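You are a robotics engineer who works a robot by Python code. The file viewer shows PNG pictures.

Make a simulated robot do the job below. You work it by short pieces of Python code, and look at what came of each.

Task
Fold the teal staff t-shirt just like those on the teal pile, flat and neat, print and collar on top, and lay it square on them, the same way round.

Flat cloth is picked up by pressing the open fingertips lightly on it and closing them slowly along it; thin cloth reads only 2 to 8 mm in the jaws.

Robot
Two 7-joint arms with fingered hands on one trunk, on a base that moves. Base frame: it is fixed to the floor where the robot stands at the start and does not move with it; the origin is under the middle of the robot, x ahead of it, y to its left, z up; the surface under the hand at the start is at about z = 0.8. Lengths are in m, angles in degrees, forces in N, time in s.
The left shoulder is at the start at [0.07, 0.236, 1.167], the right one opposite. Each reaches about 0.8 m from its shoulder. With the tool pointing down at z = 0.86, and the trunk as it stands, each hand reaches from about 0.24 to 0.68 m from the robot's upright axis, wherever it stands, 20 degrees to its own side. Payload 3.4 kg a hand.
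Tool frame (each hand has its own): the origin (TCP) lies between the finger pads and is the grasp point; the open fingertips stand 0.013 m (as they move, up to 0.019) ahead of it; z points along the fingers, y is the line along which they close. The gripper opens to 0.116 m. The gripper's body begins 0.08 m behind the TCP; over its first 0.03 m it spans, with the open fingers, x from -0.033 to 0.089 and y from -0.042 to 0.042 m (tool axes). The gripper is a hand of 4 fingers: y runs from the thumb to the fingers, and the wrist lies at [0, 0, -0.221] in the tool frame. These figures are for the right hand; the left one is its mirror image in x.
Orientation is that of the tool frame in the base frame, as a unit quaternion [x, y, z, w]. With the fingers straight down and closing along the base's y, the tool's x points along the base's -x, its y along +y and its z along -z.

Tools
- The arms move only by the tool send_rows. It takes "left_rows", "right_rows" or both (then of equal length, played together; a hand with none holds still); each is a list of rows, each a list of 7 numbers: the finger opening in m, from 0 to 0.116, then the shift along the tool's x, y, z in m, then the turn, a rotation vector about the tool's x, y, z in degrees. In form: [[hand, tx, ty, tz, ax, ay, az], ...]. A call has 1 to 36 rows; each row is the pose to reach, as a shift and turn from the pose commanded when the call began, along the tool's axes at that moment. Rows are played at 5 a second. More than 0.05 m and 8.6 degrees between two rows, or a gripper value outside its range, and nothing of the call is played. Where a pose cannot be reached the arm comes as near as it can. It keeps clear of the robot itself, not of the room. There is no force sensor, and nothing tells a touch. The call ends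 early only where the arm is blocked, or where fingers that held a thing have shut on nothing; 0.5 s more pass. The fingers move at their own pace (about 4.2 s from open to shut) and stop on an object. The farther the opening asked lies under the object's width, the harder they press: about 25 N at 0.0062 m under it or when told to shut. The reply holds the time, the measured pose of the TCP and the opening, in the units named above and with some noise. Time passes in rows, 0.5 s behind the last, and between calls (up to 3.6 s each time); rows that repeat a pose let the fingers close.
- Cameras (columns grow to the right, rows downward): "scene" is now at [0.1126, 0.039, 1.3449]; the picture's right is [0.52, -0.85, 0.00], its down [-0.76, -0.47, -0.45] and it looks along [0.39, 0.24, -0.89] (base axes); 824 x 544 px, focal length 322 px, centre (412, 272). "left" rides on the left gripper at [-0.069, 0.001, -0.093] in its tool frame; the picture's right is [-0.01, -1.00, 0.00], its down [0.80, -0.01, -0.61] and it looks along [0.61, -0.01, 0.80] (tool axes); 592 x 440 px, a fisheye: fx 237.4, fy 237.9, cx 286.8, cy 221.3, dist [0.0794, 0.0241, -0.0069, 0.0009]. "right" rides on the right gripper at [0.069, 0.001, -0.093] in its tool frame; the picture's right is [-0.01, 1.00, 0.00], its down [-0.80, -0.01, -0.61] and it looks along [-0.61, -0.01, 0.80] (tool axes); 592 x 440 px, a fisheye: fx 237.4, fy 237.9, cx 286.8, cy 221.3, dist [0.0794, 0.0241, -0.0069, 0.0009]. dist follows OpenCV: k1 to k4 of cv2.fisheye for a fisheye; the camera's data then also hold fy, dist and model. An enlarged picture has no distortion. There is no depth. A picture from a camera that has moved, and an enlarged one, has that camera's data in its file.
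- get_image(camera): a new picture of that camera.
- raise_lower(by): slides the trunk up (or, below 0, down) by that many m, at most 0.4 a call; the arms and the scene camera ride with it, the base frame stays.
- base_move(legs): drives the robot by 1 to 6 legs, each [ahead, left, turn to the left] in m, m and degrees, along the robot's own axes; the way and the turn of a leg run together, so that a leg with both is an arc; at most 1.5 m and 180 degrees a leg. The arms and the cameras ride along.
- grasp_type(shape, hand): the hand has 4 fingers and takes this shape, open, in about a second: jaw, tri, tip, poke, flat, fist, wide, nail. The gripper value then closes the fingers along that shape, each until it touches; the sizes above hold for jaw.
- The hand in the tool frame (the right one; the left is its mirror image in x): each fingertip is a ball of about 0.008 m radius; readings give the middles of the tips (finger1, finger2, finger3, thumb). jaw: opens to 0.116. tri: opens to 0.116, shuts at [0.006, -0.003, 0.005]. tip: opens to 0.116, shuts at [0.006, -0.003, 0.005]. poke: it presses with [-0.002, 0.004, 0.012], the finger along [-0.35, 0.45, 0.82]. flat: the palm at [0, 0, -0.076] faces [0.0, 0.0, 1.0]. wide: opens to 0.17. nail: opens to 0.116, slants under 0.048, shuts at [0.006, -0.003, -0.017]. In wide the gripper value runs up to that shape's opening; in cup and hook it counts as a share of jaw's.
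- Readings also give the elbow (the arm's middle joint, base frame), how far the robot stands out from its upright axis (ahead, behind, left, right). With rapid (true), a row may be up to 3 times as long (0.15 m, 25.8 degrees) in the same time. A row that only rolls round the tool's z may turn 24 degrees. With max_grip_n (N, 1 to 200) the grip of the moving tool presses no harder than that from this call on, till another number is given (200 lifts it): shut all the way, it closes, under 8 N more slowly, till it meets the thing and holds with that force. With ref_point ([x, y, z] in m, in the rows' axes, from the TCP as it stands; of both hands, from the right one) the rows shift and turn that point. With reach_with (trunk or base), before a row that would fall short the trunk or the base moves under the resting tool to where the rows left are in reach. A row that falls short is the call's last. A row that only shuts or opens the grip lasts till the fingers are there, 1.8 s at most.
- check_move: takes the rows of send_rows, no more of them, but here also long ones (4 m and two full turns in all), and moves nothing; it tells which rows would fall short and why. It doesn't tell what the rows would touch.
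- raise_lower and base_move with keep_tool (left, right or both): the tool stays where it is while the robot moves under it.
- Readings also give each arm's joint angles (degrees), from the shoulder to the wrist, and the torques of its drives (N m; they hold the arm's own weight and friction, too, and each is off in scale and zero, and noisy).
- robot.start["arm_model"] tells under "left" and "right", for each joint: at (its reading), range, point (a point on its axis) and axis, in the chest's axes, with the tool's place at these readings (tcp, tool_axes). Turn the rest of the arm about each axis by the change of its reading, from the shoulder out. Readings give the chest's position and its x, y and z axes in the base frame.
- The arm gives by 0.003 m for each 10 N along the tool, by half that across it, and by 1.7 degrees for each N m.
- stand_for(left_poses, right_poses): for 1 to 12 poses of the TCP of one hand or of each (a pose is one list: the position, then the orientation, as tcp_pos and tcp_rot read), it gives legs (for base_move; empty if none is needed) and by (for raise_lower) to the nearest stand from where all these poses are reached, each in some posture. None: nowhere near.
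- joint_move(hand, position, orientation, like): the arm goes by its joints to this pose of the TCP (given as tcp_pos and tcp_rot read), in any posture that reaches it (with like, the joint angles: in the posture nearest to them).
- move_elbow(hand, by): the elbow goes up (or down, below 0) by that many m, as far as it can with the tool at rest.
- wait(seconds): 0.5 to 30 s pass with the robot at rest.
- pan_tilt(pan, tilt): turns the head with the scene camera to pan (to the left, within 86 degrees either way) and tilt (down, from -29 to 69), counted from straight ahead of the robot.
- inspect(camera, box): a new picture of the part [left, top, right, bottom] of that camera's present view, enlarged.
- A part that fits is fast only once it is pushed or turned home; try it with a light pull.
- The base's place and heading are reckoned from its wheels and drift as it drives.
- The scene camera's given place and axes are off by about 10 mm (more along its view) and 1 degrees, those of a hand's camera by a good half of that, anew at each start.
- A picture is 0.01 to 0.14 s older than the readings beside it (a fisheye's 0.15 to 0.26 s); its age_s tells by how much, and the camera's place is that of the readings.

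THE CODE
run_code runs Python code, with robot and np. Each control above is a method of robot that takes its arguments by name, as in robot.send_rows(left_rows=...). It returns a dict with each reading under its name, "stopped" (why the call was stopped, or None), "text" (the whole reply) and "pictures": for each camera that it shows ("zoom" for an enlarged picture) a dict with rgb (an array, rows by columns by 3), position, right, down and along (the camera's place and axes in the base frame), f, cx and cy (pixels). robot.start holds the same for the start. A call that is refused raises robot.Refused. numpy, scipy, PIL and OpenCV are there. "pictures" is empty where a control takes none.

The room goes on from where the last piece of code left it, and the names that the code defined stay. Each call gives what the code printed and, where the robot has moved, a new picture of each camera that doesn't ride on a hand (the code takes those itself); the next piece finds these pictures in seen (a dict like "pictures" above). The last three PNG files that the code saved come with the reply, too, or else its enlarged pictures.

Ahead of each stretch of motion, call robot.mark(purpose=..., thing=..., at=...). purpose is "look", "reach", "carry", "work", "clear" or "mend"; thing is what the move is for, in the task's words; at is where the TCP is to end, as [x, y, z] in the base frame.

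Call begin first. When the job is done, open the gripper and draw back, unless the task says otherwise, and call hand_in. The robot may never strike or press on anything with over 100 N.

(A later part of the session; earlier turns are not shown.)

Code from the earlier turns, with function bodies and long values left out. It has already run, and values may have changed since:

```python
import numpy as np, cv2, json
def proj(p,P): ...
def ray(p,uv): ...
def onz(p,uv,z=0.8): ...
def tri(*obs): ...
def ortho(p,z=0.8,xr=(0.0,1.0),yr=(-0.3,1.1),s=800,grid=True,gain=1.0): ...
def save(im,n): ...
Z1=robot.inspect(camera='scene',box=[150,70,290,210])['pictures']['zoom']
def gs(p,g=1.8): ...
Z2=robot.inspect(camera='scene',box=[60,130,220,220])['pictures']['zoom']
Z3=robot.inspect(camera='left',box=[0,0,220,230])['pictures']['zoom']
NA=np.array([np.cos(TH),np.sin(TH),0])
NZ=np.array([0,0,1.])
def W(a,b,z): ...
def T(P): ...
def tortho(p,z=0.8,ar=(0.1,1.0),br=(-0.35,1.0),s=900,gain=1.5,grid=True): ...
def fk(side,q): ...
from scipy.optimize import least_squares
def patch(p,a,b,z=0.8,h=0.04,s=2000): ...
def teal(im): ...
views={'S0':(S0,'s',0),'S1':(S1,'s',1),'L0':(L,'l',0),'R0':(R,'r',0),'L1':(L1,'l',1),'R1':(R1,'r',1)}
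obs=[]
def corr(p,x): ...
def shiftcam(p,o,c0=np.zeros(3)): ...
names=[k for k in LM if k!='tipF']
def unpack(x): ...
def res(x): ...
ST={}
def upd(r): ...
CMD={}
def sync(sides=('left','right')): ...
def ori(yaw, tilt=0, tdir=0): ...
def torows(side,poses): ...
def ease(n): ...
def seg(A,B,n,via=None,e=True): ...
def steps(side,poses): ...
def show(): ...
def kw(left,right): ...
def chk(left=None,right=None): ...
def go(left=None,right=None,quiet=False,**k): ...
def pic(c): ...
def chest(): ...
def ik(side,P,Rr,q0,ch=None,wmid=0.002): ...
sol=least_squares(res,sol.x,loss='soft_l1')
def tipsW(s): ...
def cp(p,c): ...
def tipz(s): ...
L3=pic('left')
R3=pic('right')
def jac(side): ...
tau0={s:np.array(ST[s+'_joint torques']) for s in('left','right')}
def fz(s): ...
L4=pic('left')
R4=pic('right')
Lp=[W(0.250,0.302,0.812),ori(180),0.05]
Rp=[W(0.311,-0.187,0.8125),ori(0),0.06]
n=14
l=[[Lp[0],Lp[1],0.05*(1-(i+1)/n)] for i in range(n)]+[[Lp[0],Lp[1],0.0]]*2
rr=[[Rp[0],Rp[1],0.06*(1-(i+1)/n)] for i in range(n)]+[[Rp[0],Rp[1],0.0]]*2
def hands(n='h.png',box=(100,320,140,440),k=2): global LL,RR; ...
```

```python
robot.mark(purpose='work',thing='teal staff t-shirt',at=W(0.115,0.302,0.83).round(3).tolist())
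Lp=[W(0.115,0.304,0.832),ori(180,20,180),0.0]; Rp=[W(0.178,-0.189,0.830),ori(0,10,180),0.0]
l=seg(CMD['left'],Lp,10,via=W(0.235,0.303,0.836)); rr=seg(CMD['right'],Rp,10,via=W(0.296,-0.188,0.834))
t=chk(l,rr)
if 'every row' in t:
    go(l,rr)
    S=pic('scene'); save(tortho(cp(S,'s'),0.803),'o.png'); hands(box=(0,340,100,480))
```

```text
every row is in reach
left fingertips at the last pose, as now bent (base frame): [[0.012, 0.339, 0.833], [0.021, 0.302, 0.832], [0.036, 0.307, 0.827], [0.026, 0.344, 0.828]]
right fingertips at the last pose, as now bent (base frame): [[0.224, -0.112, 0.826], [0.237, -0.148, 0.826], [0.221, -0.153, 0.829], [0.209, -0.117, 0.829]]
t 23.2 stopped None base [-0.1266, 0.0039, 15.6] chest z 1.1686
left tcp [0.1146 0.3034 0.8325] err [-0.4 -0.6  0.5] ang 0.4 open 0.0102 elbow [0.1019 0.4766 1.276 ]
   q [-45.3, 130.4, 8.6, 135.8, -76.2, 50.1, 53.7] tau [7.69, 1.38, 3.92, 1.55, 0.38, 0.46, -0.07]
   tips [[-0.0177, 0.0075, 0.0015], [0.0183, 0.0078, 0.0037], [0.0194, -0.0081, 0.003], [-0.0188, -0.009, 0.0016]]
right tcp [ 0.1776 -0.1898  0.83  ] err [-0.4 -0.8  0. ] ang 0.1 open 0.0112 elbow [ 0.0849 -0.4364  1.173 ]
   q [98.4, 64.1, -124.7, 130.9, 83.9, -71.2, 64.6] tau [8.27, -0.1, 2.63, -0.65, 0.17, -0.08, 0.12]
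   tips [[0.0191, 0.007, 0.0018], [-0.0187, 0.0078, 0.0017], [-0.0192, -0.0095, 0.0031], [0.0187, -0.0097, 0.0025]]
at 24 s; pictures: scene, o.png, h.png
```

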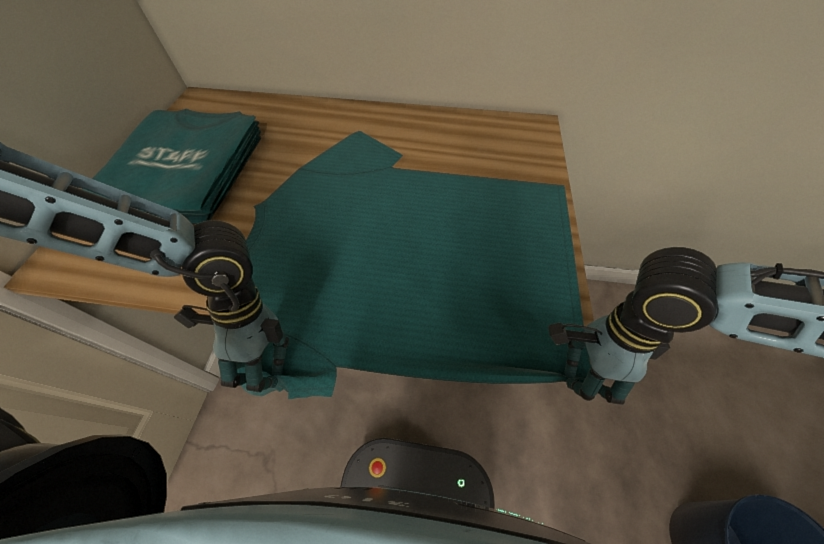

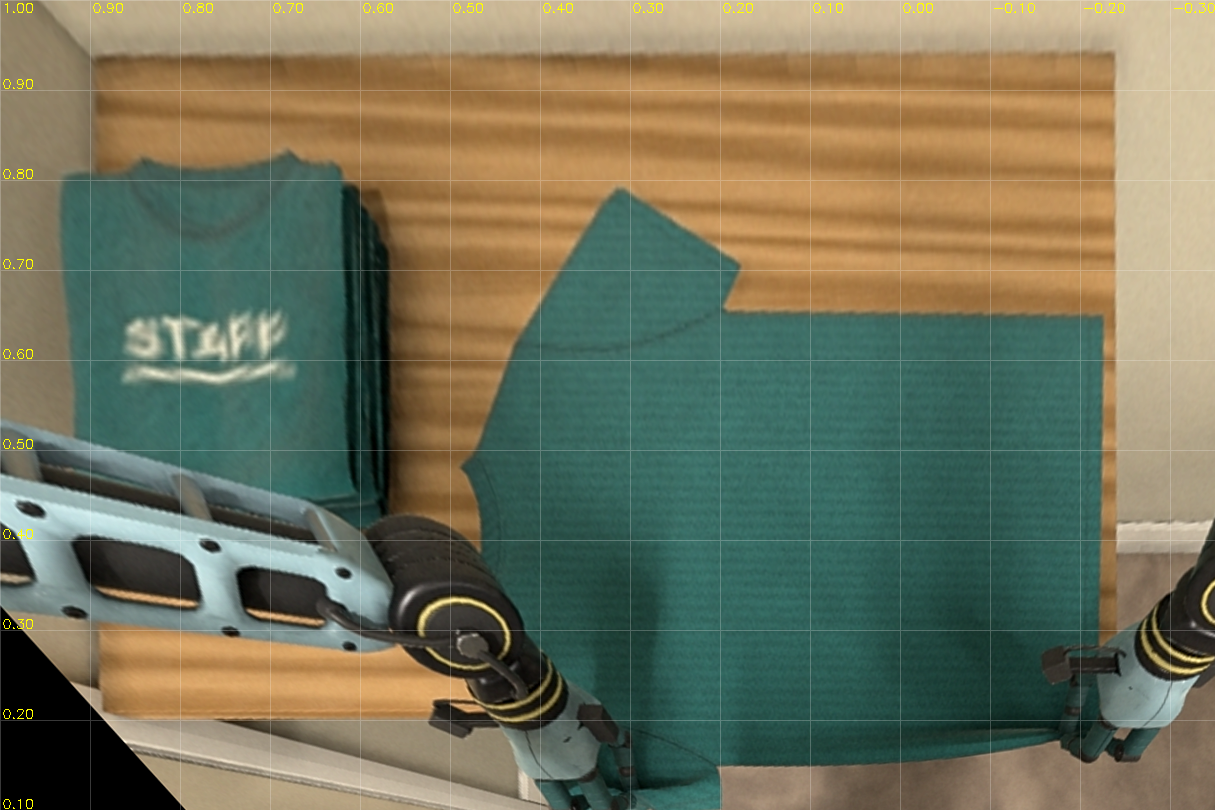

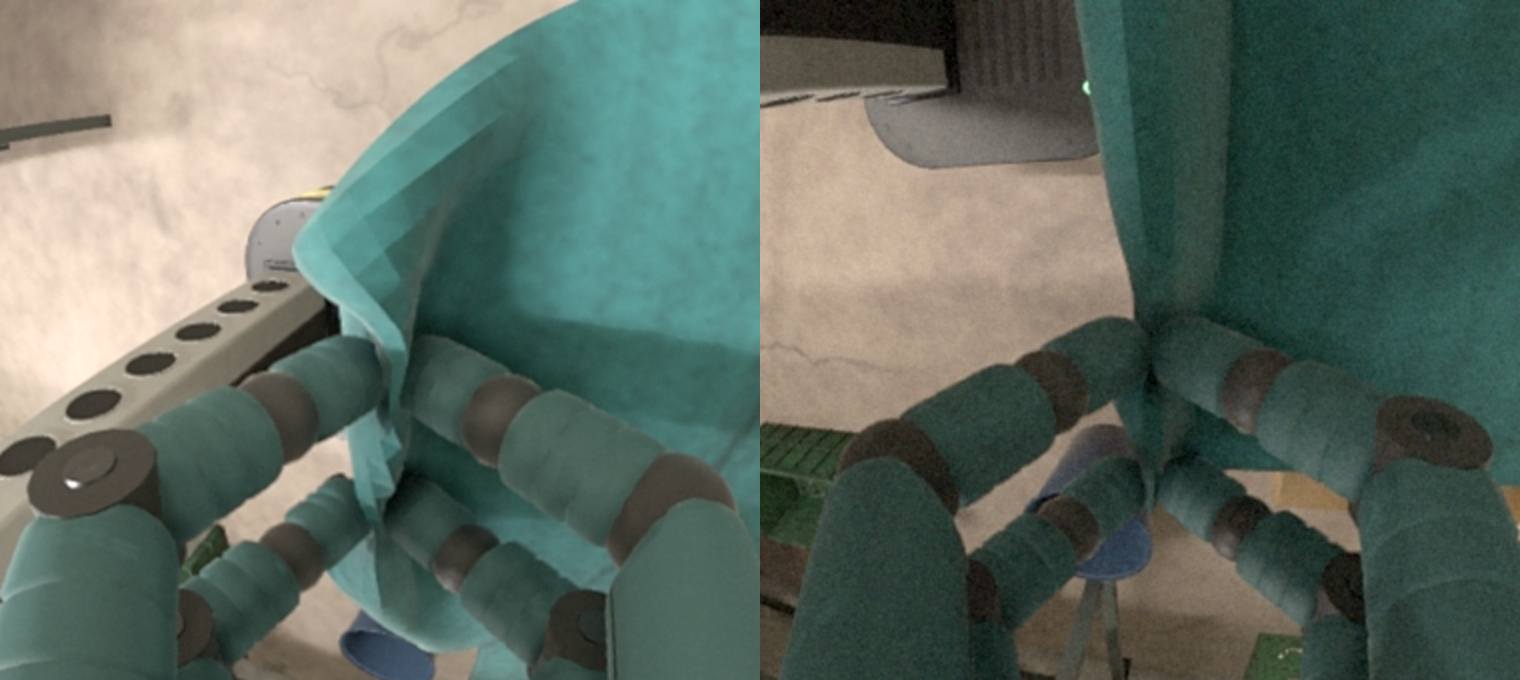

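```python
views.update({'L3':(L4,'l',1),'R3':(R4,'r',1)})
def res(x):
    C,o,z,pts=unpack(x); out=[]
    for vn,ln,uv in obs:
        p,c,st=views[vn]; q=corr(p,C[c])
        if st==0: q=shiftcam(q,o)
        out+=list((proj(q,W(*pts[names.index(ln)],z))-uv)/0.5)
    out+=list(C['s']/np.array([.007,.007,.01,.7,.7,.7]))+list(C['l']/np.array([.004,.004,.006,.5,.5,.5]))+list(C['r']/np.array([.004,.004,.006,.5,.5,.5]))+list(o/np.array([.004,.004,.4]))+[(z-0.803)/0.001]
    return np.array(out)
sol=least_squares(res,sol.x); C,o,zt,pts=unpack(sol.x)
print(C,o,zt); print(dict(zip(names,pts))); print(np.round(res(sol.x)[:2*len(obs)]*0.5,1))
ZT=0.803
zl=robot.inspect(camera='scene',box=[190,330,330,420])['pictures']['zoom']; zr=robot.inspect(camera='scene',box=[520,330,660,420])['pictures']['zoom']
ims=[]
for s,p in(('left',zl),('right',zr)):
    im=gs(p,2.2).copy()
    for q,col in((p,(255,0,0)),(cp(p,'s'),(255,255,0))):
        for P in tipsW(s):
            cv2.circle(im,tuple(np.round(proj(q,P)).astype(int)),int(0.008/((P-q['position'])@q['along'])*q['f']),col,1)
    ims.append(im)
save(np.vstack(ims),'h.png')
for nm,ob in {'collarR':((Z1,(508,44)),(Z3,(37,96))),'shoulderR':((Z1,(563,75)),(Z3,(130,119))),'nearR':((Z1,(283,474)),(Z3,(418,512))),'nearL':((Z2,(45,235)),(Z3,(275,561))),'ulR':((Z1,(312,290)),(Z3,(320,440))),'ulL':((Z1,(28,243)),(Z3,(220,484)))}.items():
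    X,e=tri((shiftcam(cp(ob[0][0],'s'),o),ob[0][1]),(shiftcam(cp(ob[1][0],'l'),o),ob[1][1])); print(nm,T(X),e)
save(tortho(cp(S,'s'),ZT),'o.png')
```

```text
{'s': array([-0.0075, -0.0005,  0.0134,  0.1858, -0.2372, -0.4378]), 'l': array([-0.0017, -0.0049,  0.0162, -0.2196, -0.007 ,  0.3367]), 'r': array([-0.0035,  0.0014,  0.0054, -0.5952, -0.6375,  0.4906])} [-0.0013 -0.001  -0.0388] 0.8037345735892977
{'hemN': array([ 0.3013, -0.2172]), 'hemF': array([ 0.7961, -0.2168]), 'pitN': array([0.3   , 0.1982]), 'slN': array([0.2525, 0.179 ]), 'pitF': array([0.7977, 0.2001]), 'slF': array([0.8478, 0.182 ]), 'colN': array([0.471 , 0.4865]), 'colF': array([0.6247, 0.4868])}
[-0.2 -0.1  0.   0.   0.1 -0.2 -0.2  0.2  0.1  0.  -0.1  0.1  0.2  0.  -0.1  0.   0.1  0.   0.1 -0.   0.  -0.2  0.1  0.2  0.  -0.1 -0.   0.1  0.1  0.  -0.2
  0.   0.   0.2  0.1  0.4 -0.1 -0.3 -0.2  0.2  0.2  0.  -0.3  0.3 -0.   0.   0.1  0.3 -0.   0.  -0.1 -0.3  0.1 -0.3  0.2 -0.1  0.  -0.  -0.3 -0.   0.1 -0.2
 -0.2  0.3 -0.  -0.1  0.1 -0.1]
collarR [0.7542 0.6147 0.8478] [array([0.2, 0. ]), array([-0.1,  0.1])]
shoulderR [0.7252 0.5572 0.856 ] [array([0.5, 0.1]), array([-0.1,  0.4])]
nearR [0.4122 0.5514 0.8468] [array([-0.7, -0.2]), array([ 0.1, -0.1])]
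nearL [0.4032 0.8212 0.8465] [array([-2.6, -1.2]), array([ 0.5, -0.3])]
ulR [0.5237 0.6008 0.8548] [array([0.4, 0.1]), array([-0.1,  0.1])]
ulL [0.5176 0.7789 0.8486] [array([5. , 2.6]), array([-1.8,  1. ])]
at 24 s; pictures: h.png, o.png
```

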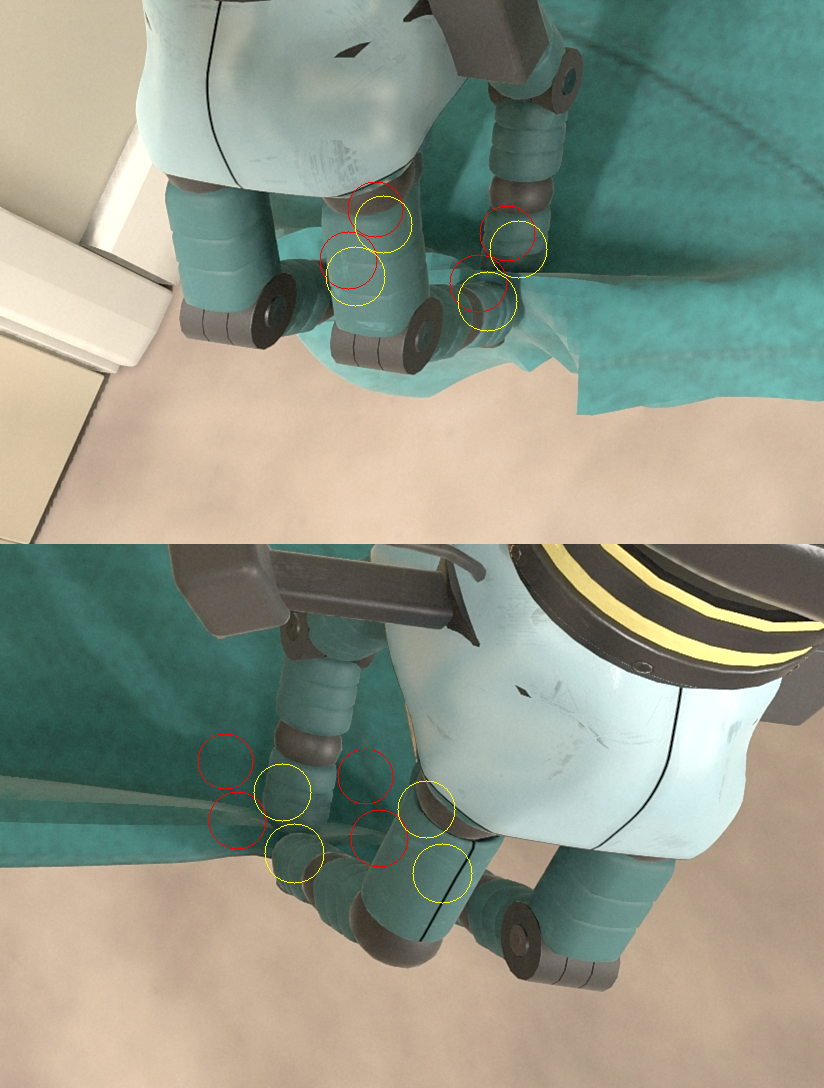

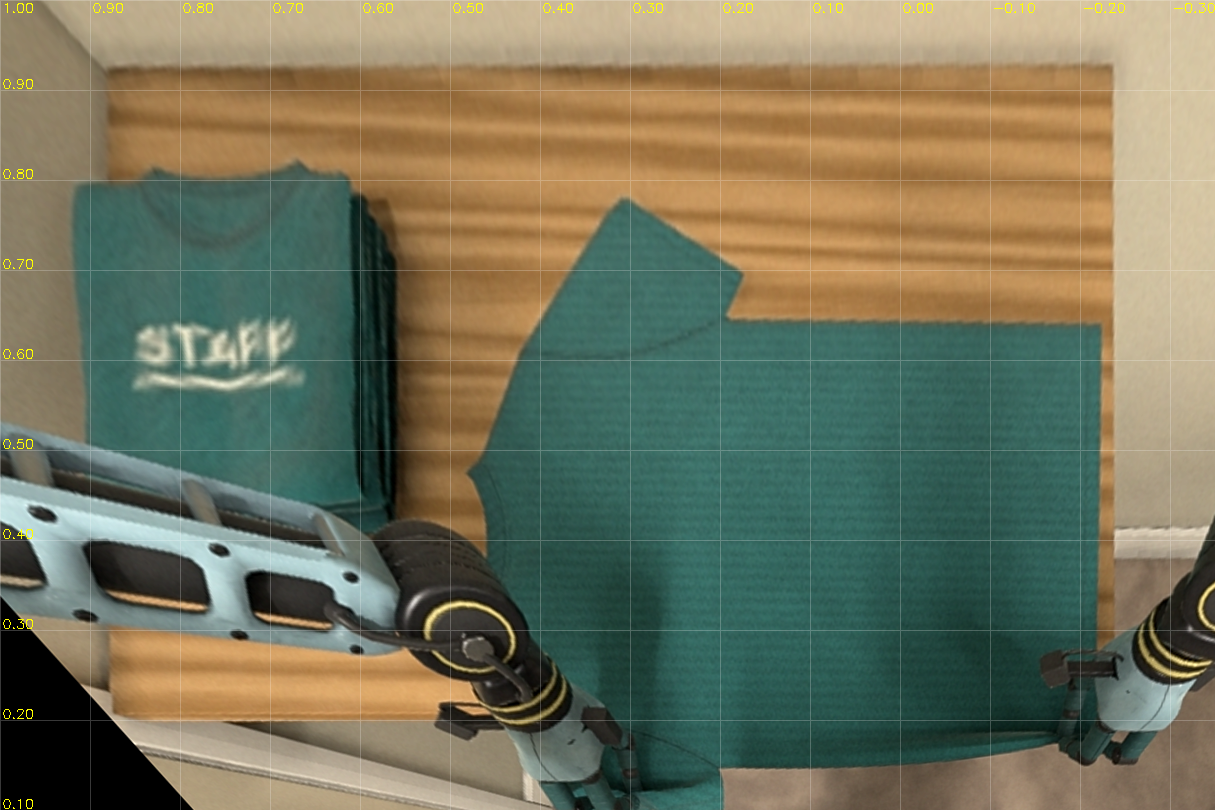

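```python
robot.mark(purpose='work',thing='teal staff t-shirt',at=W(0.393,0.304,0.824).round(3).tolist())
def arc(side,af,Lr,b1,aend,zend,yaw,t0,t1,tdir,n,sgn=1):
    p0=T(CMD[side][0]); th0=np.arctan2(p0[2]-0.803,-sgn*(p0[0]-af)); r0=np.hypot(p0[2]-0.803,p0[0]-af)
    th1=np.arctan2(zend-0.803,-sgn*(aend-af)); r1=np.hypot(zend-0.803,aend-af); out=[]
    for t in ease(n):
        th=th0+(th1-th0)*t; rr_=r0+(r1-r0)*t; rr_*=1-0.07*np.sin(np.pi*t)**0.5*np.sin(2*th)**2 if t<1 else 1
        out.append([W(af-sgn*rr_*np.cos(th),p0[1]+(b1-p0[1])*t,0.803+rr_*np.sin(th)),ori(yaw,t0+(t1-t0)*t,tdir),0.0])
    return out
l=arc('left',0.255,0.147,0.305,0.393,0.826,180,20,33,180,20); rr=arc('right',0.252,0.08,-0.190,0.323,0.826,0,10,33,180,20)
print(np.array([T(p[0]) for p in l])[::2]); print(steps('left',l))
t=chk(l,rr)
if 'every row' in t:
    go(l,rr)
    S=pic('scene'); save(tortho(cp(S,'s'),0.806,(0.15,0.85),(-0.3,0.6),1400,1.8),'o.png'); hands(box=(0,440,50,540),k=1.5)
```

```text
[[0.1184 0.304  0.842 ]
 [0.1321 0.3041 0.8676]
 [0.1568 0.3042 0.8953]
 [0.19   0.3043 0.922 ]
 [0.233  0.3044 0.942 ]
 [0.2822 0.3046 0.9401]
 [0.3238 0.3047 0.9179]
 [0.3555 0.3048 0.8903]
 [0.3786 0.3049 0.8619]
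 [0.3904 0.305  0.8359]]
(np.float64(0.024853819500332303), np.float64(0.8269625))
left hand would fall short: row 14, 15, 16, 17, 18, 19, 20 (row 14: joint 1, 2 at its end (1 is at the shoulder); short by 0.015 m and 1.0 degrees; the last pose is in reach with the trunk moved by -0.05 m; with reach_with the robot looks for a place from which the rows are in reach)
left fingertips at the last pose, as now bent (base frame): [[0.279, 0.418, 0.829], [0.288, 0.382, 0.828], [0.301, 0.385, 0.82], [0.292, 0.422, 0.82]]
right fingertips at the last pose, as now bent (base frame): [[0.362, -0.073, 0.82], [0.374, -0.109, 0.82], [0.359, -0.113, 0.828], [0.349, -0.077, 0.829]]
at 24 s; pictures: scene
```

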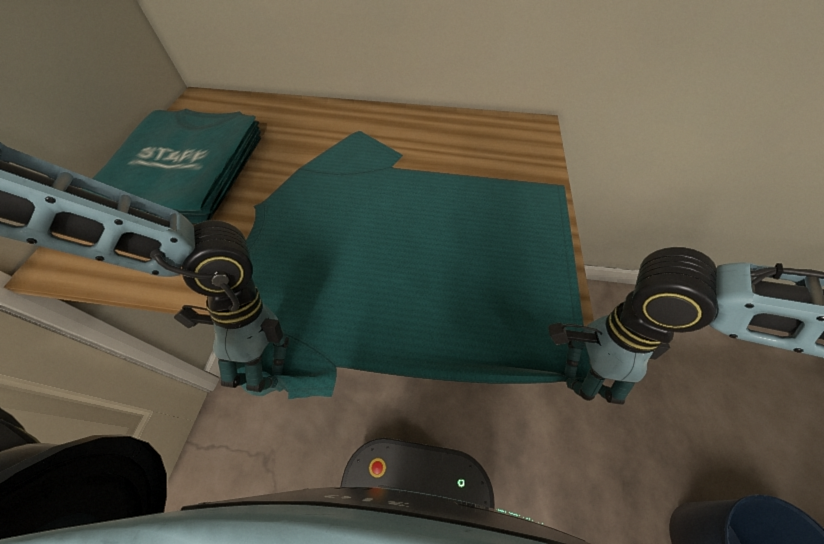

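```python
for t1 in (25,20,15,10):
    l=arc('left',0.255,0.147,0.305,0.393,0.824,180,20,t1,180,20)
    print(t1,robot.check_move(**kw(l,None))['text'].split('\n')[0])
```

```text
25 left hand would fall short: row 15, 16, 17, 18, 19, 20 (row 15: joint 1, 2 at its end (1 is at the shoulder); short by 0.015 m and 0.0 degrees; another posture of the arm reaches the last pose; with reach_with the robot looks for a place from which the rows are in reach)
20 left hand would fall short: row 16, 17, 18, 19, 20 (row 16: joint 1, 2 at its end (1 is at the shoulder); short by 0.019 m and 0.0 degrees; another posture of the arm reaches the last pose; with reach_with the robot looks for a place from which the rows are in reach)
15 left hand would fall short: row 17, 18, 19, 20 (row 17: joint 1, 2 at its end (1 is at the shoulder); short by 0.019 m and 0.0 degrees; another posture of the arm reaches the last pose; with reach_with the robot looks for a place from which the rows are in reach)
10 left hand would fall short: row 18, 19, 20 (row 18: joint 1, 2 at its end (1 is at the shoulder); short by 0.017 m and 0.0 degrees; another posture of the arm reaches the last pose; with reach_with the robot looks for a place from which the rows are in reach)
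at 24 s; pictures: scene
```

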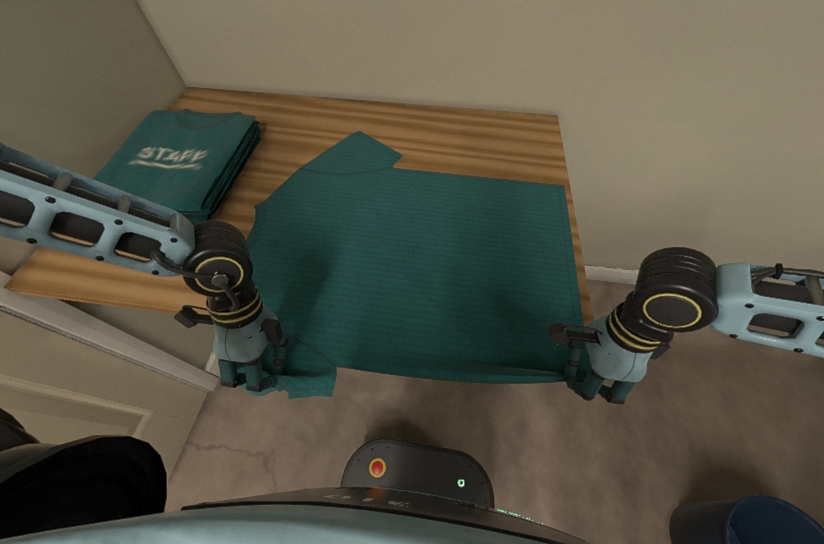

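```python
l=arc('left',0.255,0.147,0.305,0.393,0.826,180,20,33,180,20); rr=arc('right',0.252,0.08,-0.190,0.323,0.826,0,10,33,180,20)
c0,M0=chest()
for fwd,dz in((0.08,0),(0.12,0),(0.15,0),(0,-0.07)):
    print('fwd',fwd,dz)
    for side,ps in(('left',l),('right',rr)):
        q=np.array(ST[side+'_joint angles'])
        for i,(P,Rr,_) in enumerate(ps):
            ch=(c0+(fwd*NA+dz*NZ if i>=11 else 0),M0)
            q,e,el=ik(side,P,Rr,q,ch)
            if i in(10,11,19): print(side,i,q.round(0),round(e,4),el)
```

```text
fwd 0.08 0
left 10 [-53. 141.  32.  94. -45.  82.  28.] 0.0 [0.1463 0.428  1.2825]
left 11 [-47. 135.  27. 109. -49.  78.  34.] 0.0 [0.1986 0.4534 1.2885]
left 19 [-65. 146.  26.  88. -43.  68.  21.] 0.0275 [0.2555 0.4107 1.2446]
right 10 [  96.   48. -113.  100.  108.  -87.   47.] 0.0 [ 0.1448 -0.391   1.1794]
right 11 [  97.   57. -116.  116.  105.  -85.   54.] 0.0 [ 0.1942 -0.4187  1.1768]
right 19 [  87.   44. -114.   91.  111.  -88.   42.] 0.0 [ 0.2396 -0.373   1.1452]
fwd 0.12 0
left 10 [-53. 141.  32.  94. -45.  82.  28.] 0.0 [0.1463 0.428  1.2825]
left 11 [-41. 130.  23. 119. -52.  76.  38.] 0.0 [0.2149 0.4699 1.2928]
left 19 [-65. 146.  25.  92. -43.  68.  23.] 0.0148 [0.2954 0.4112 1.2442]
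right 10 [  96.   48. -113.  100.  108.  -87.   47.] 0.0 [ 0.1448 -0.391   1.1794]
right 11 [  97.   62. -117.  126.  103.  -84.   59.] 0.0 [ 0.2137 -0.4332  1.1743]
right 19 [  88.   49. -115.  102.  109.  -85.   47.] 0.0 [ 0.2616 -0.3934  1.1475]
fwd 0.15 0
left 10 [-53. 141.  32.  94. -45.  82.  28.] 0.0 [0.1463 0.428  1.2825]
left 11 [-35. 128.  18. 126. -54.  75.  41.] 0.0 [0.2268 0.4801 1.2958]
left 19 [-65. 146.  24.  95. -44.  67.  24.] 0.0061 [0.3252 0.4116 1.2439]
right 10 [  96.   48. -113.  100.  108.  -87.   47.] 0.0 [ 0.1448 -0.391   1.1794]
right 11 [  97.   66. -118.  132.  100.  -83.   62.] 0.0 [ 0.2277 -0.4427  1.1713]
right 19 [  88.   53. -116.  109.  106.  -84.   51.] 0.0 [ 0.2778 -0.4066  1.1478]
fwd 0 -0.07
left 10 [-53. 141.  32.  94. -45.  82.  28.] 0.0 [0.1463 0.428  1.2825]
left 11 [-50. 144.  35.  87. -42.  93.  26.] 0.0 [0.1449 0.4178 1.2276]
left 19 [-65. 146.  36.  74. -45.  81.  19.] 0.0382 [0.1766 0.4071 1.178 ]
right 10 [  96.   48. -113.  100.  108.  -87.   47.] 0.0 [ 0.1448 -0.391   1.1794]
right 11 [ 102.   48. -110.   98.  114.  -95.   46.] 0.0 [ 0.1442 -0.389   1.1318]
right 19 [  92.   33. -110.   70.  117. -100.   33.] 0.0 [ 0.1879 -0.332   1.0977]
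at 24 s; pictures: none, as the robot has not moved
```

```python
l=arc('left',0.255,0.147,0.305,0.393,0.826,180,20,27,180,20); rr=arc('right',0.252,0.08,-0.190,0.323,0.826,0,10,33,180,20)
ok=True
for side,ps in(('left',l),('right',rr)):
    q=np.array(ST[side+'_joint angles'])
    for i,(P,Rr,_) in enumerate(ps):
        if i==12: q,e,el=ik(side,ps[11][0],ps[11][1],q,(c0+0.17*NA,M0)); print(side,'moved',q.round(0),round(e,4)); ok&=e<0.001
        q,e,el=ik(side,P,Rr,q,(c0+(0.17*NA if i>=12 else 0),M0)); ok&=e<0.001
        if i in(11,19): print(side,i,q.round(0),round(e,4),el)
print(ok)
if ok and 'every row' in chk(l[:12],rr[:12]):
    go(l[:12],rr[:12])
    Sa=pic('scene'); save(gs(Sa),'s.png')
```

```text
left 11 [-56. 143.  33.  90. -46.  80.  27.] 0.0 [0.1544 0.4217 1.2766]
left moved [-26. 128.  10. 134. -56.  69.  42.] 0.0
left 19 [-63. 140.  25. 104. -54.  63.  32.] 0.0 [0.3288 0.4345 1.2446]
right 11 [  95.   46. -113.   95.  110.  -88.   44.] 0.0 [ 0.1534 -0.3818  1.1753]
right moved [  96.   69. -118.  136.   98.  -84.   64.] 0.0
right 19 [  87.   56. -116.  114.  105.  -83.   53.] 0.0 [ 0.2878 -0.4149  1.1462]
True
every row is in reach
left fingertips at the last pose, as now bent (base frame): [[0.194, 0.393, 0.932], [0.203, 0.356, 0.932], [0.217, 0.36, 0.925], [0.208, 0.397, 0.926]]
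right fingertips at the last pose, as now bent (base frame): [[0.318, -0.086, 0.868], [0.329, -0.122, 0.868], [0.314, -0.126, 0.874], [0.304, -0.09, 0.875]]
t 26.6 stopped None base [-0.1266, 0.0039, 15.6] chest z 1.1673
left tcp [0.3032 0.3033 0.9315] err [-1.2 -1.3  1. ] ang 0.3 open 0.0099 elbow [0.1511 0.4278 1.276 ]
   q [-55.3, 141.7, 33.8, 92.1, -47.4, 80.7, 28.3] tau [12.16, 0.51, 6.24, -2.17, 0.13, 0.37, -0.01]
   tips [[-0.0177, 0.0075, 0.0015], [0.0183, 0.0078, 0.0037], [0.0194, -0.0081, 0.003], [-0.0188, -0.009, 0.0016]]
right tcp [ 0.2752 -0.1903  0.8734] err [-1.  -0.6  0.2] ang 0.4 open 0.0109 elbow [ 0.1494 -0.3833  1.18  ]
   q [96.9, 46.9, -114.7, 96.9, 110.2, -86.5, 44.1] tau [13.85, 0.75, 3.08, -1.23, 0.15, -0.06, 0.1]
   tips [[0.0191, 0.007, 0.0018], [-0.0187, 0.0078, 0.0017], [-0.0192, -0.0095, 0.0031], [0.0187, -0.0097, 0.0025]]
at 27 s; pictures: scene, s.png
```

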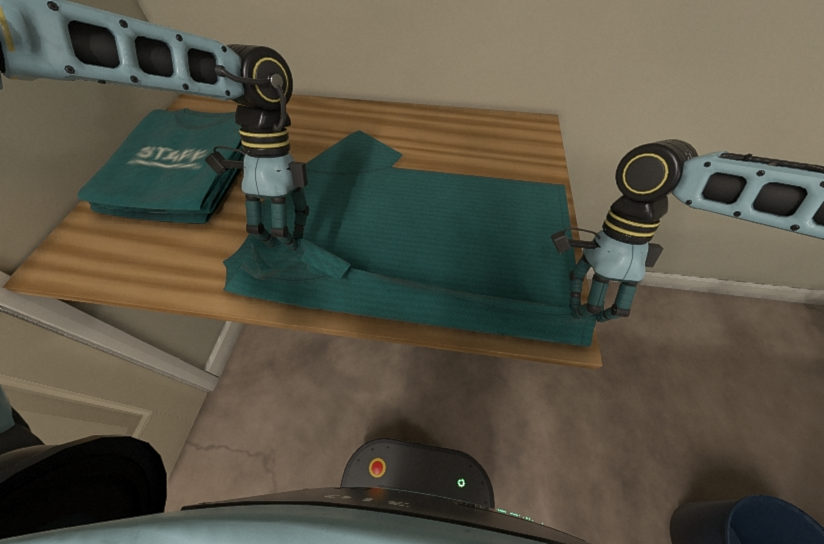

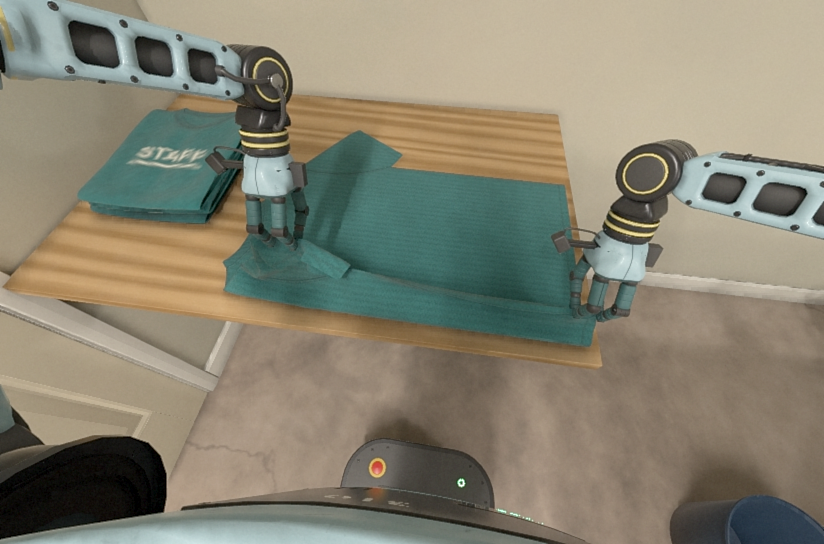

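```python
r=upd(robot.base_move(legs=[[0.17,0.002,0.5]],keep_tool='both')); show()
if not r['stopped']:
    for s in('left','right'):
        d=np.array(ST[s+'_tcp_pos'])-CMD[s][0]
        if np.linalg.norm(d)>0.003: sync([s])
    if 'every row' in chk(l[12:],rr[12:]):
        go(l[12:],rr[12:])
S=pic('scene'); save(tortho(cp(S,'s'),0.806,(0.15,0.85),(-0.3,0.6),1400,1.8),'o.png'); hands(box=(0,440,50,540),k=1.5)
```

```text
t 31.4 stopped None base [0.0329, 0.0491, 16.1] chest z 1.1676
left tcp [0.3018 0.3041 0.9317] err [-2.7 -0.5  1.2] ang 0.1 open 0.0099 elbow [0.216  0.5036 1.285 ]
   q [-29.7, 121.7, 16.4, 134.5, -60.4, 74.9, 46.8] tau [6.43, 3.04, 6.42, -0.72, 0.5, 0.38, -0.04]
   tips [[-0.0177, 0.0075, 0.0015], [0.0183, 0.0078, 0.0037], [0.0194, -0.0081, 0.003], [-0.0188, -0.009, 0.0016]]
right tcp [ 0.273  -0.1898  0.8729] err [-3.2 -0.2 -0.3] ang 0.2 open 0.0109 elbow [ 0.2296 -0.4474  1.173 ]
   q [100.2, 70.4, -122.0, 137.6, 98.2, -82.5, 63.3] tau [7.19, 0.01, 2.24, -0.07, 0.3, -0.02, 0.13]
   tips [[0.0191, 0.007, 0.0018], [-0.0187, 0.0078, 0.0017], [-0.0192, -0.0095, 0.0031], [0.0187, -0.0097, 0.0025]]
every row is in reach
left fingertips at the last pose, as now bent (base frame): [[0.277, 0.418, 0.829], [0.286, 0.381, 0.828], [0.3, 0.385, 0.821], [0.291, 0.422, 0.821]]
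right fingertips at the last pose, as now bent (base frame): [[0.362, -0.072, 0.82], [0.374, -0.108, 0.82], [0.36, -0.112, 0.828], [0.35, -0.076, 0.829]]
t 33.7 stopped None base [0.0328, 0.049, 16.1] chest z 1.1676
left tcp [0.3907 0.3045 0.8269] err [-2.3 -0.5  0.9] ang 0.3 open 0.0099 elbow [0.3214 0.4436 1.239 ]
   q [-64.0, 139.0, 28.1, 104.7, -55.9, 64.6, 34.6] tau [10.25, 0.8, 5.79, -1.02, 0.22, 0.35, -0.08]
   tips [[-0.0177, 0.0075, 0.0015], [0.0183, 0.0078, 0.0037], [0.0194, -0.0081, 0.003], [-0.0188, -0.009, 0.0016]]
right tcp [ 0.3229 -0.1899  0.8258] err [-0.1  0.1 -0.2] ang 0.0 open 0.0109 elbow [ 0.2872 -0.4111  1.156 ]
   q [91.1, 56.2, -120.6, 114.8, 105.9, -81.3, 52.3] tau [10.82, 0.8, 2.53, -0.57, 0.35, -0.1, 0.1]
   tips [[0.0199, 0.006, 0.001], [-0.0189, 0.0074, 0.0024], [-0.0188, -0.0106, 0.0033], [0.0187, -0.0097, 0.0025]]
at 34 s; pictures: scene, o.png, h.png
```

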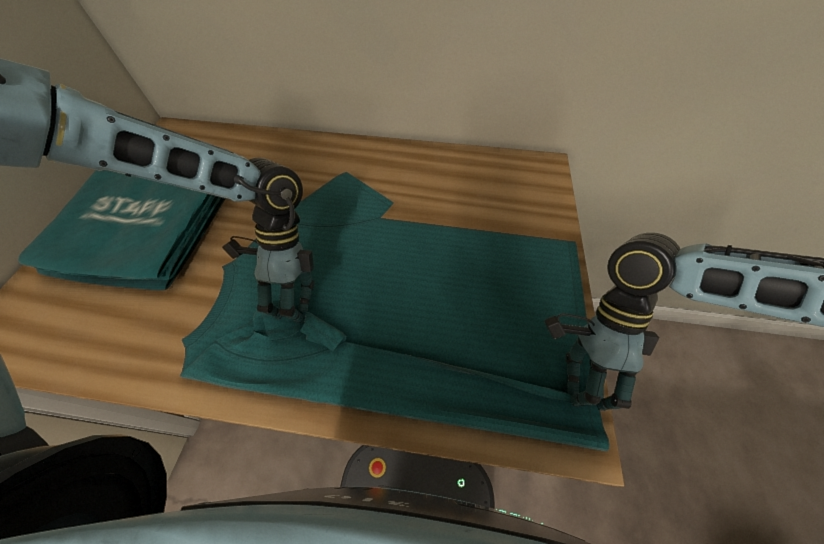

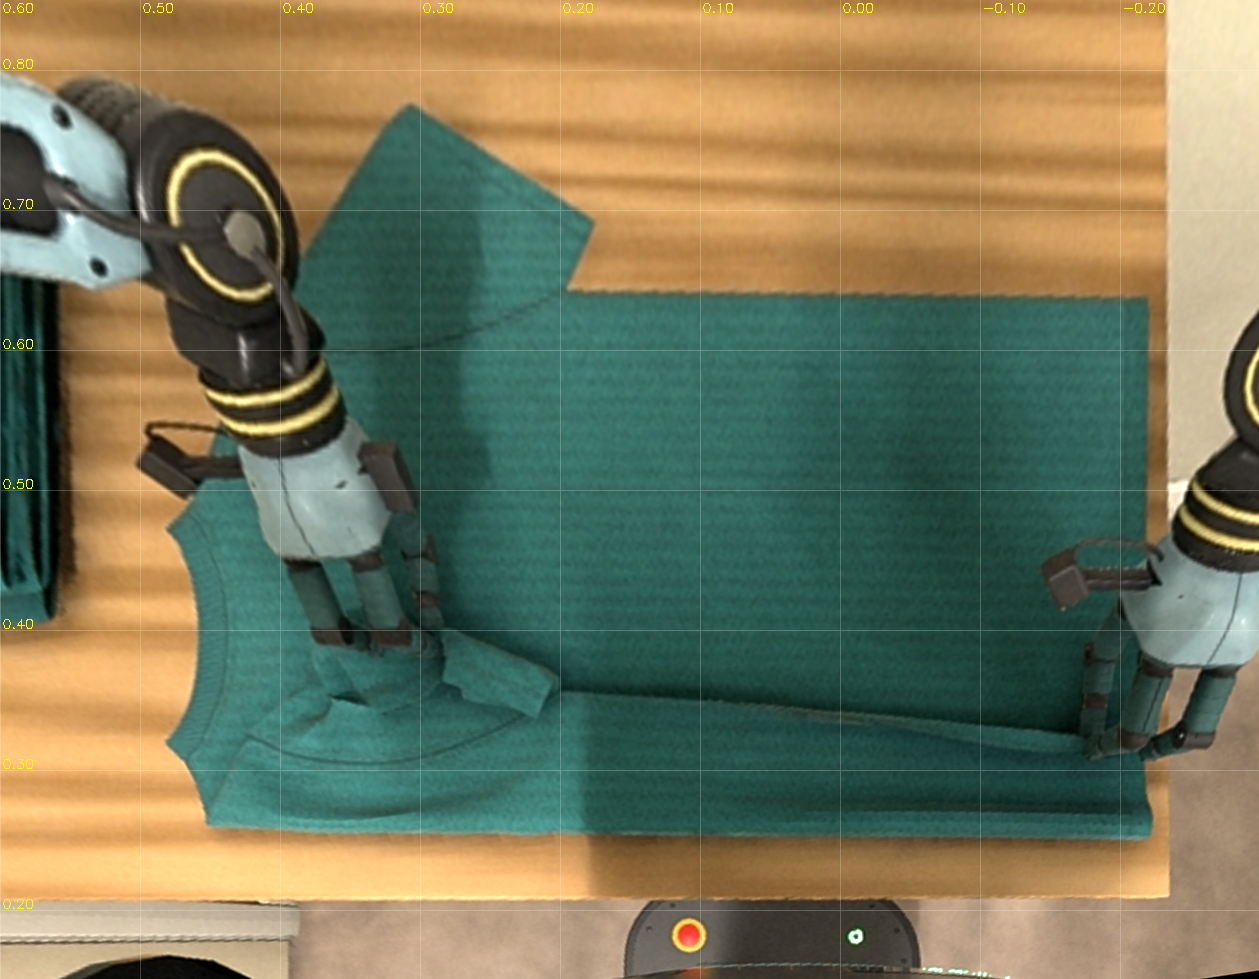

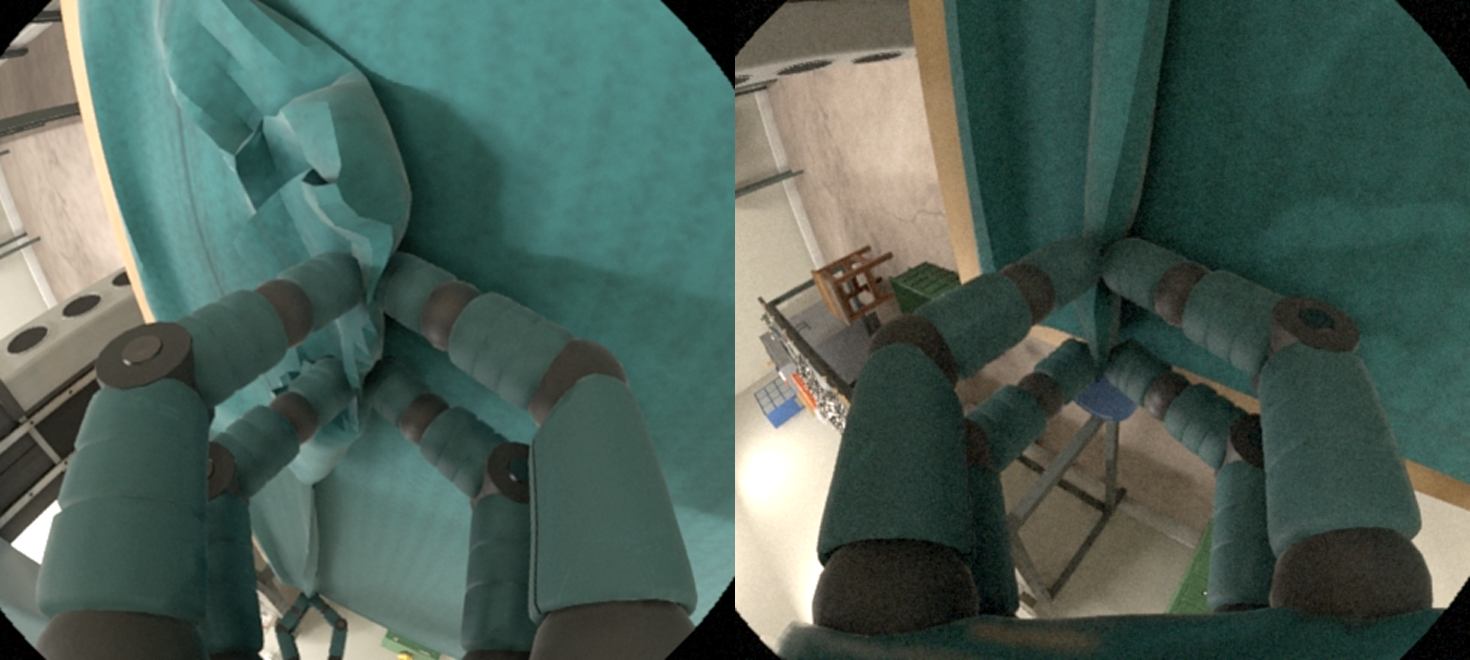

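```python
robot.mark(purpose='clear',thing='teal staff t-shirt',at=W(0.47,0.304,0.90).round(3).tolist())
def way(side,keys):
    out=[]; A=CMD[side]
    for B,n in keys:
        out+=seg(A,B,n,e=False); A=B
    return out
l=way('left',[([W(0.403,0.305,0.828),ori(180,20,180),0.03],5),([W(0.475,0.305,0.826),ori(180,0,180),0.03],7),([W(0.49,0.305,0.90),ori(180,0,180),0.045],4)])
rr=way('right',[([W(0.333,-0.19,0.829),ori(0,26,180),0.03],5),([W(0.395,-0.19,0.828),ori(0,8,180),0.03],7),([W(0.43,-0.19,0.90),ori(0,0,180),0.045],4)])
if 'every row' in chk(l,rr):
    go(l,rr)
    S=pic('scene'); save(tortho(cp(S,'s'),0.806,(0.15,0.85),(-0.3,0.6),1400,1.8),'o.png'); hands(box=(0,440,50,540),k=1.5)
```

```text
every row is in reach
left fingertips at the last pose, as now bent (base frame): [[0.37, 0.445, 0.899], [0.38, 0.408, 0.898], [0.395, 0.413, 0.898], [0.385, 0.45, 0.899]]
right fingertips at the last pose, as now bent (base frame): [[0.466, -0.042, 0.899], [0.478, -0.078, 0.898], [0.462, -0.083, 0.897], [0.452, -0.046, 0.898]]
t 37.5 stopped None base [0.0327, 0.049, 16.1] chest z 1.1701
left tcp [0.487  0.3049 0.9018] err [-3.  -0.1  1.8] ang 0.3 open 0.0451 elbow [0.281  0.4586 1.292 ]
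   q [-46.2, 135.0, 26.4, 111.7, -68.6, 54.4, 42.8] tau [10.57, 1.27, 7.13, -2.11, 0.13, 0.1, -0.08]
   tips [[-0.0189, 0.0307, 0.0036], [0.0191, 0.0297, 0.0054], [0.0193, -0.0309, 0.0039], [-0.0186, -0.0299, 0.0041]]
right tcp [ 0.4297 -0.1901  0.9004] err [-0.3 -0.1  0.4] ang 0.3 open 0.0445 elbow [ 0.256  -0.4322  1.195 ]
   q [104.9, 63.9, -115.6, 125.5, 88.4, -76.3, 60.1] tau [10.54, -0.14, 3.08, -1.38, 0.03, 0.02, 0.1]
   tips [[0.0188, 0.0295, 0.0044], [-0.0192, 0.0304, 0.0041], [-0.0192, -0.0294, 0.0048], [0.019, -0.03, 0.004]]
at 38 s; pictures: scene, o.png, h.png
```

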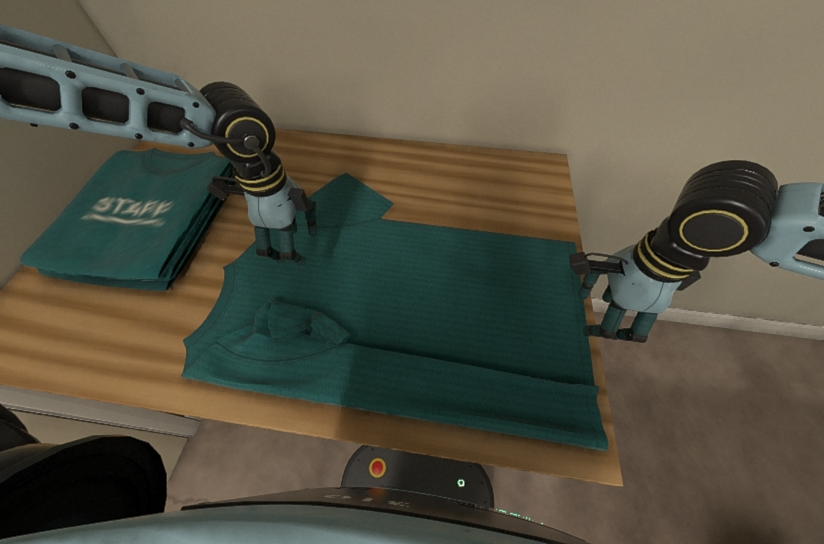

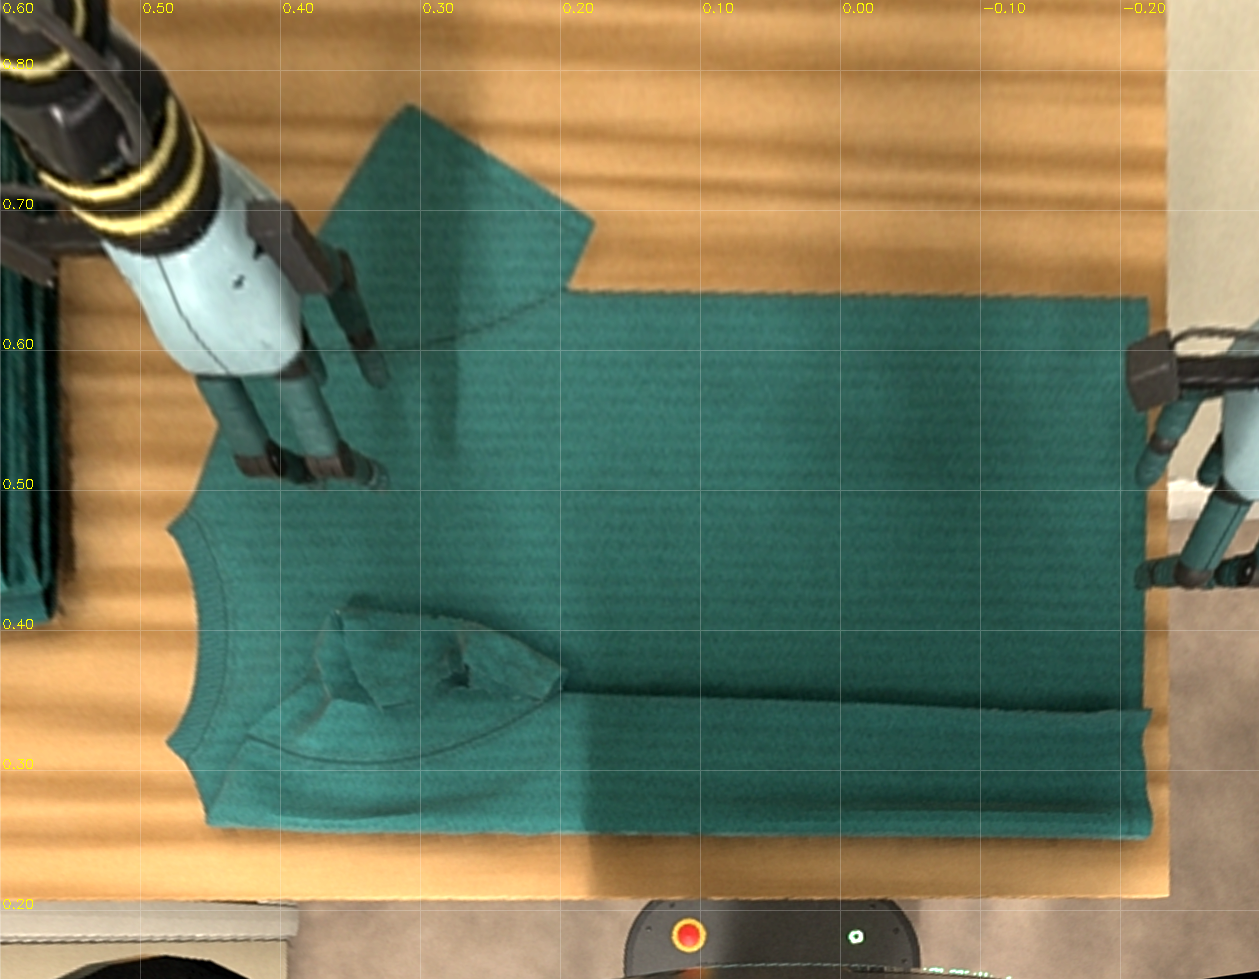

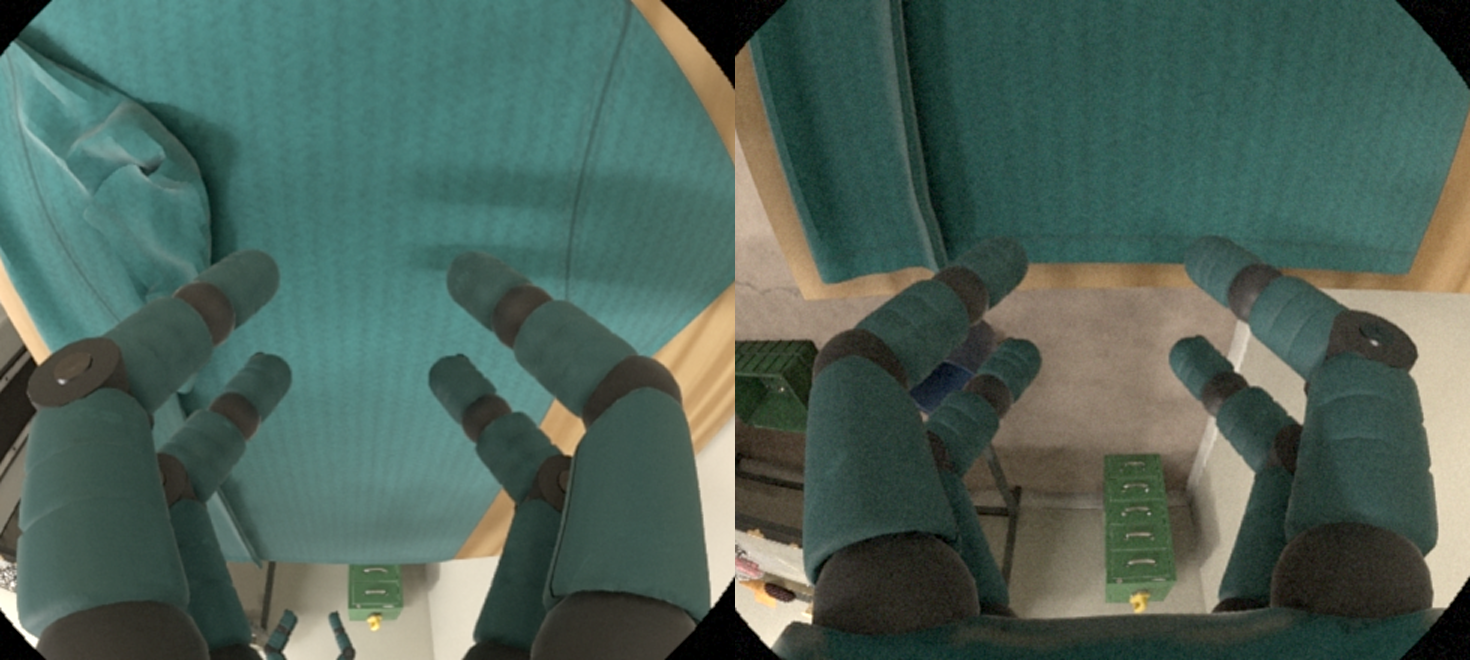

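```python
Za=robot.inspect(camera='scene',box=[200,270,380,390])['pictures']['zoom']; save(gs(Za,2.6),'z1.png')
Zb=robot.inspect(camera='left',box=[40,10,240,240])['pictures']['zoom']; save(gs(Zb,1.7),'z2.png')
Zc=robot.inspect(camera='right',box=[60,40,240,220])['pictures']['zoom']; save(gs(Zc,2.4),'z3.png')
```

```text
at 38 s; pictures: z1.png, z2.png, z3.png
```

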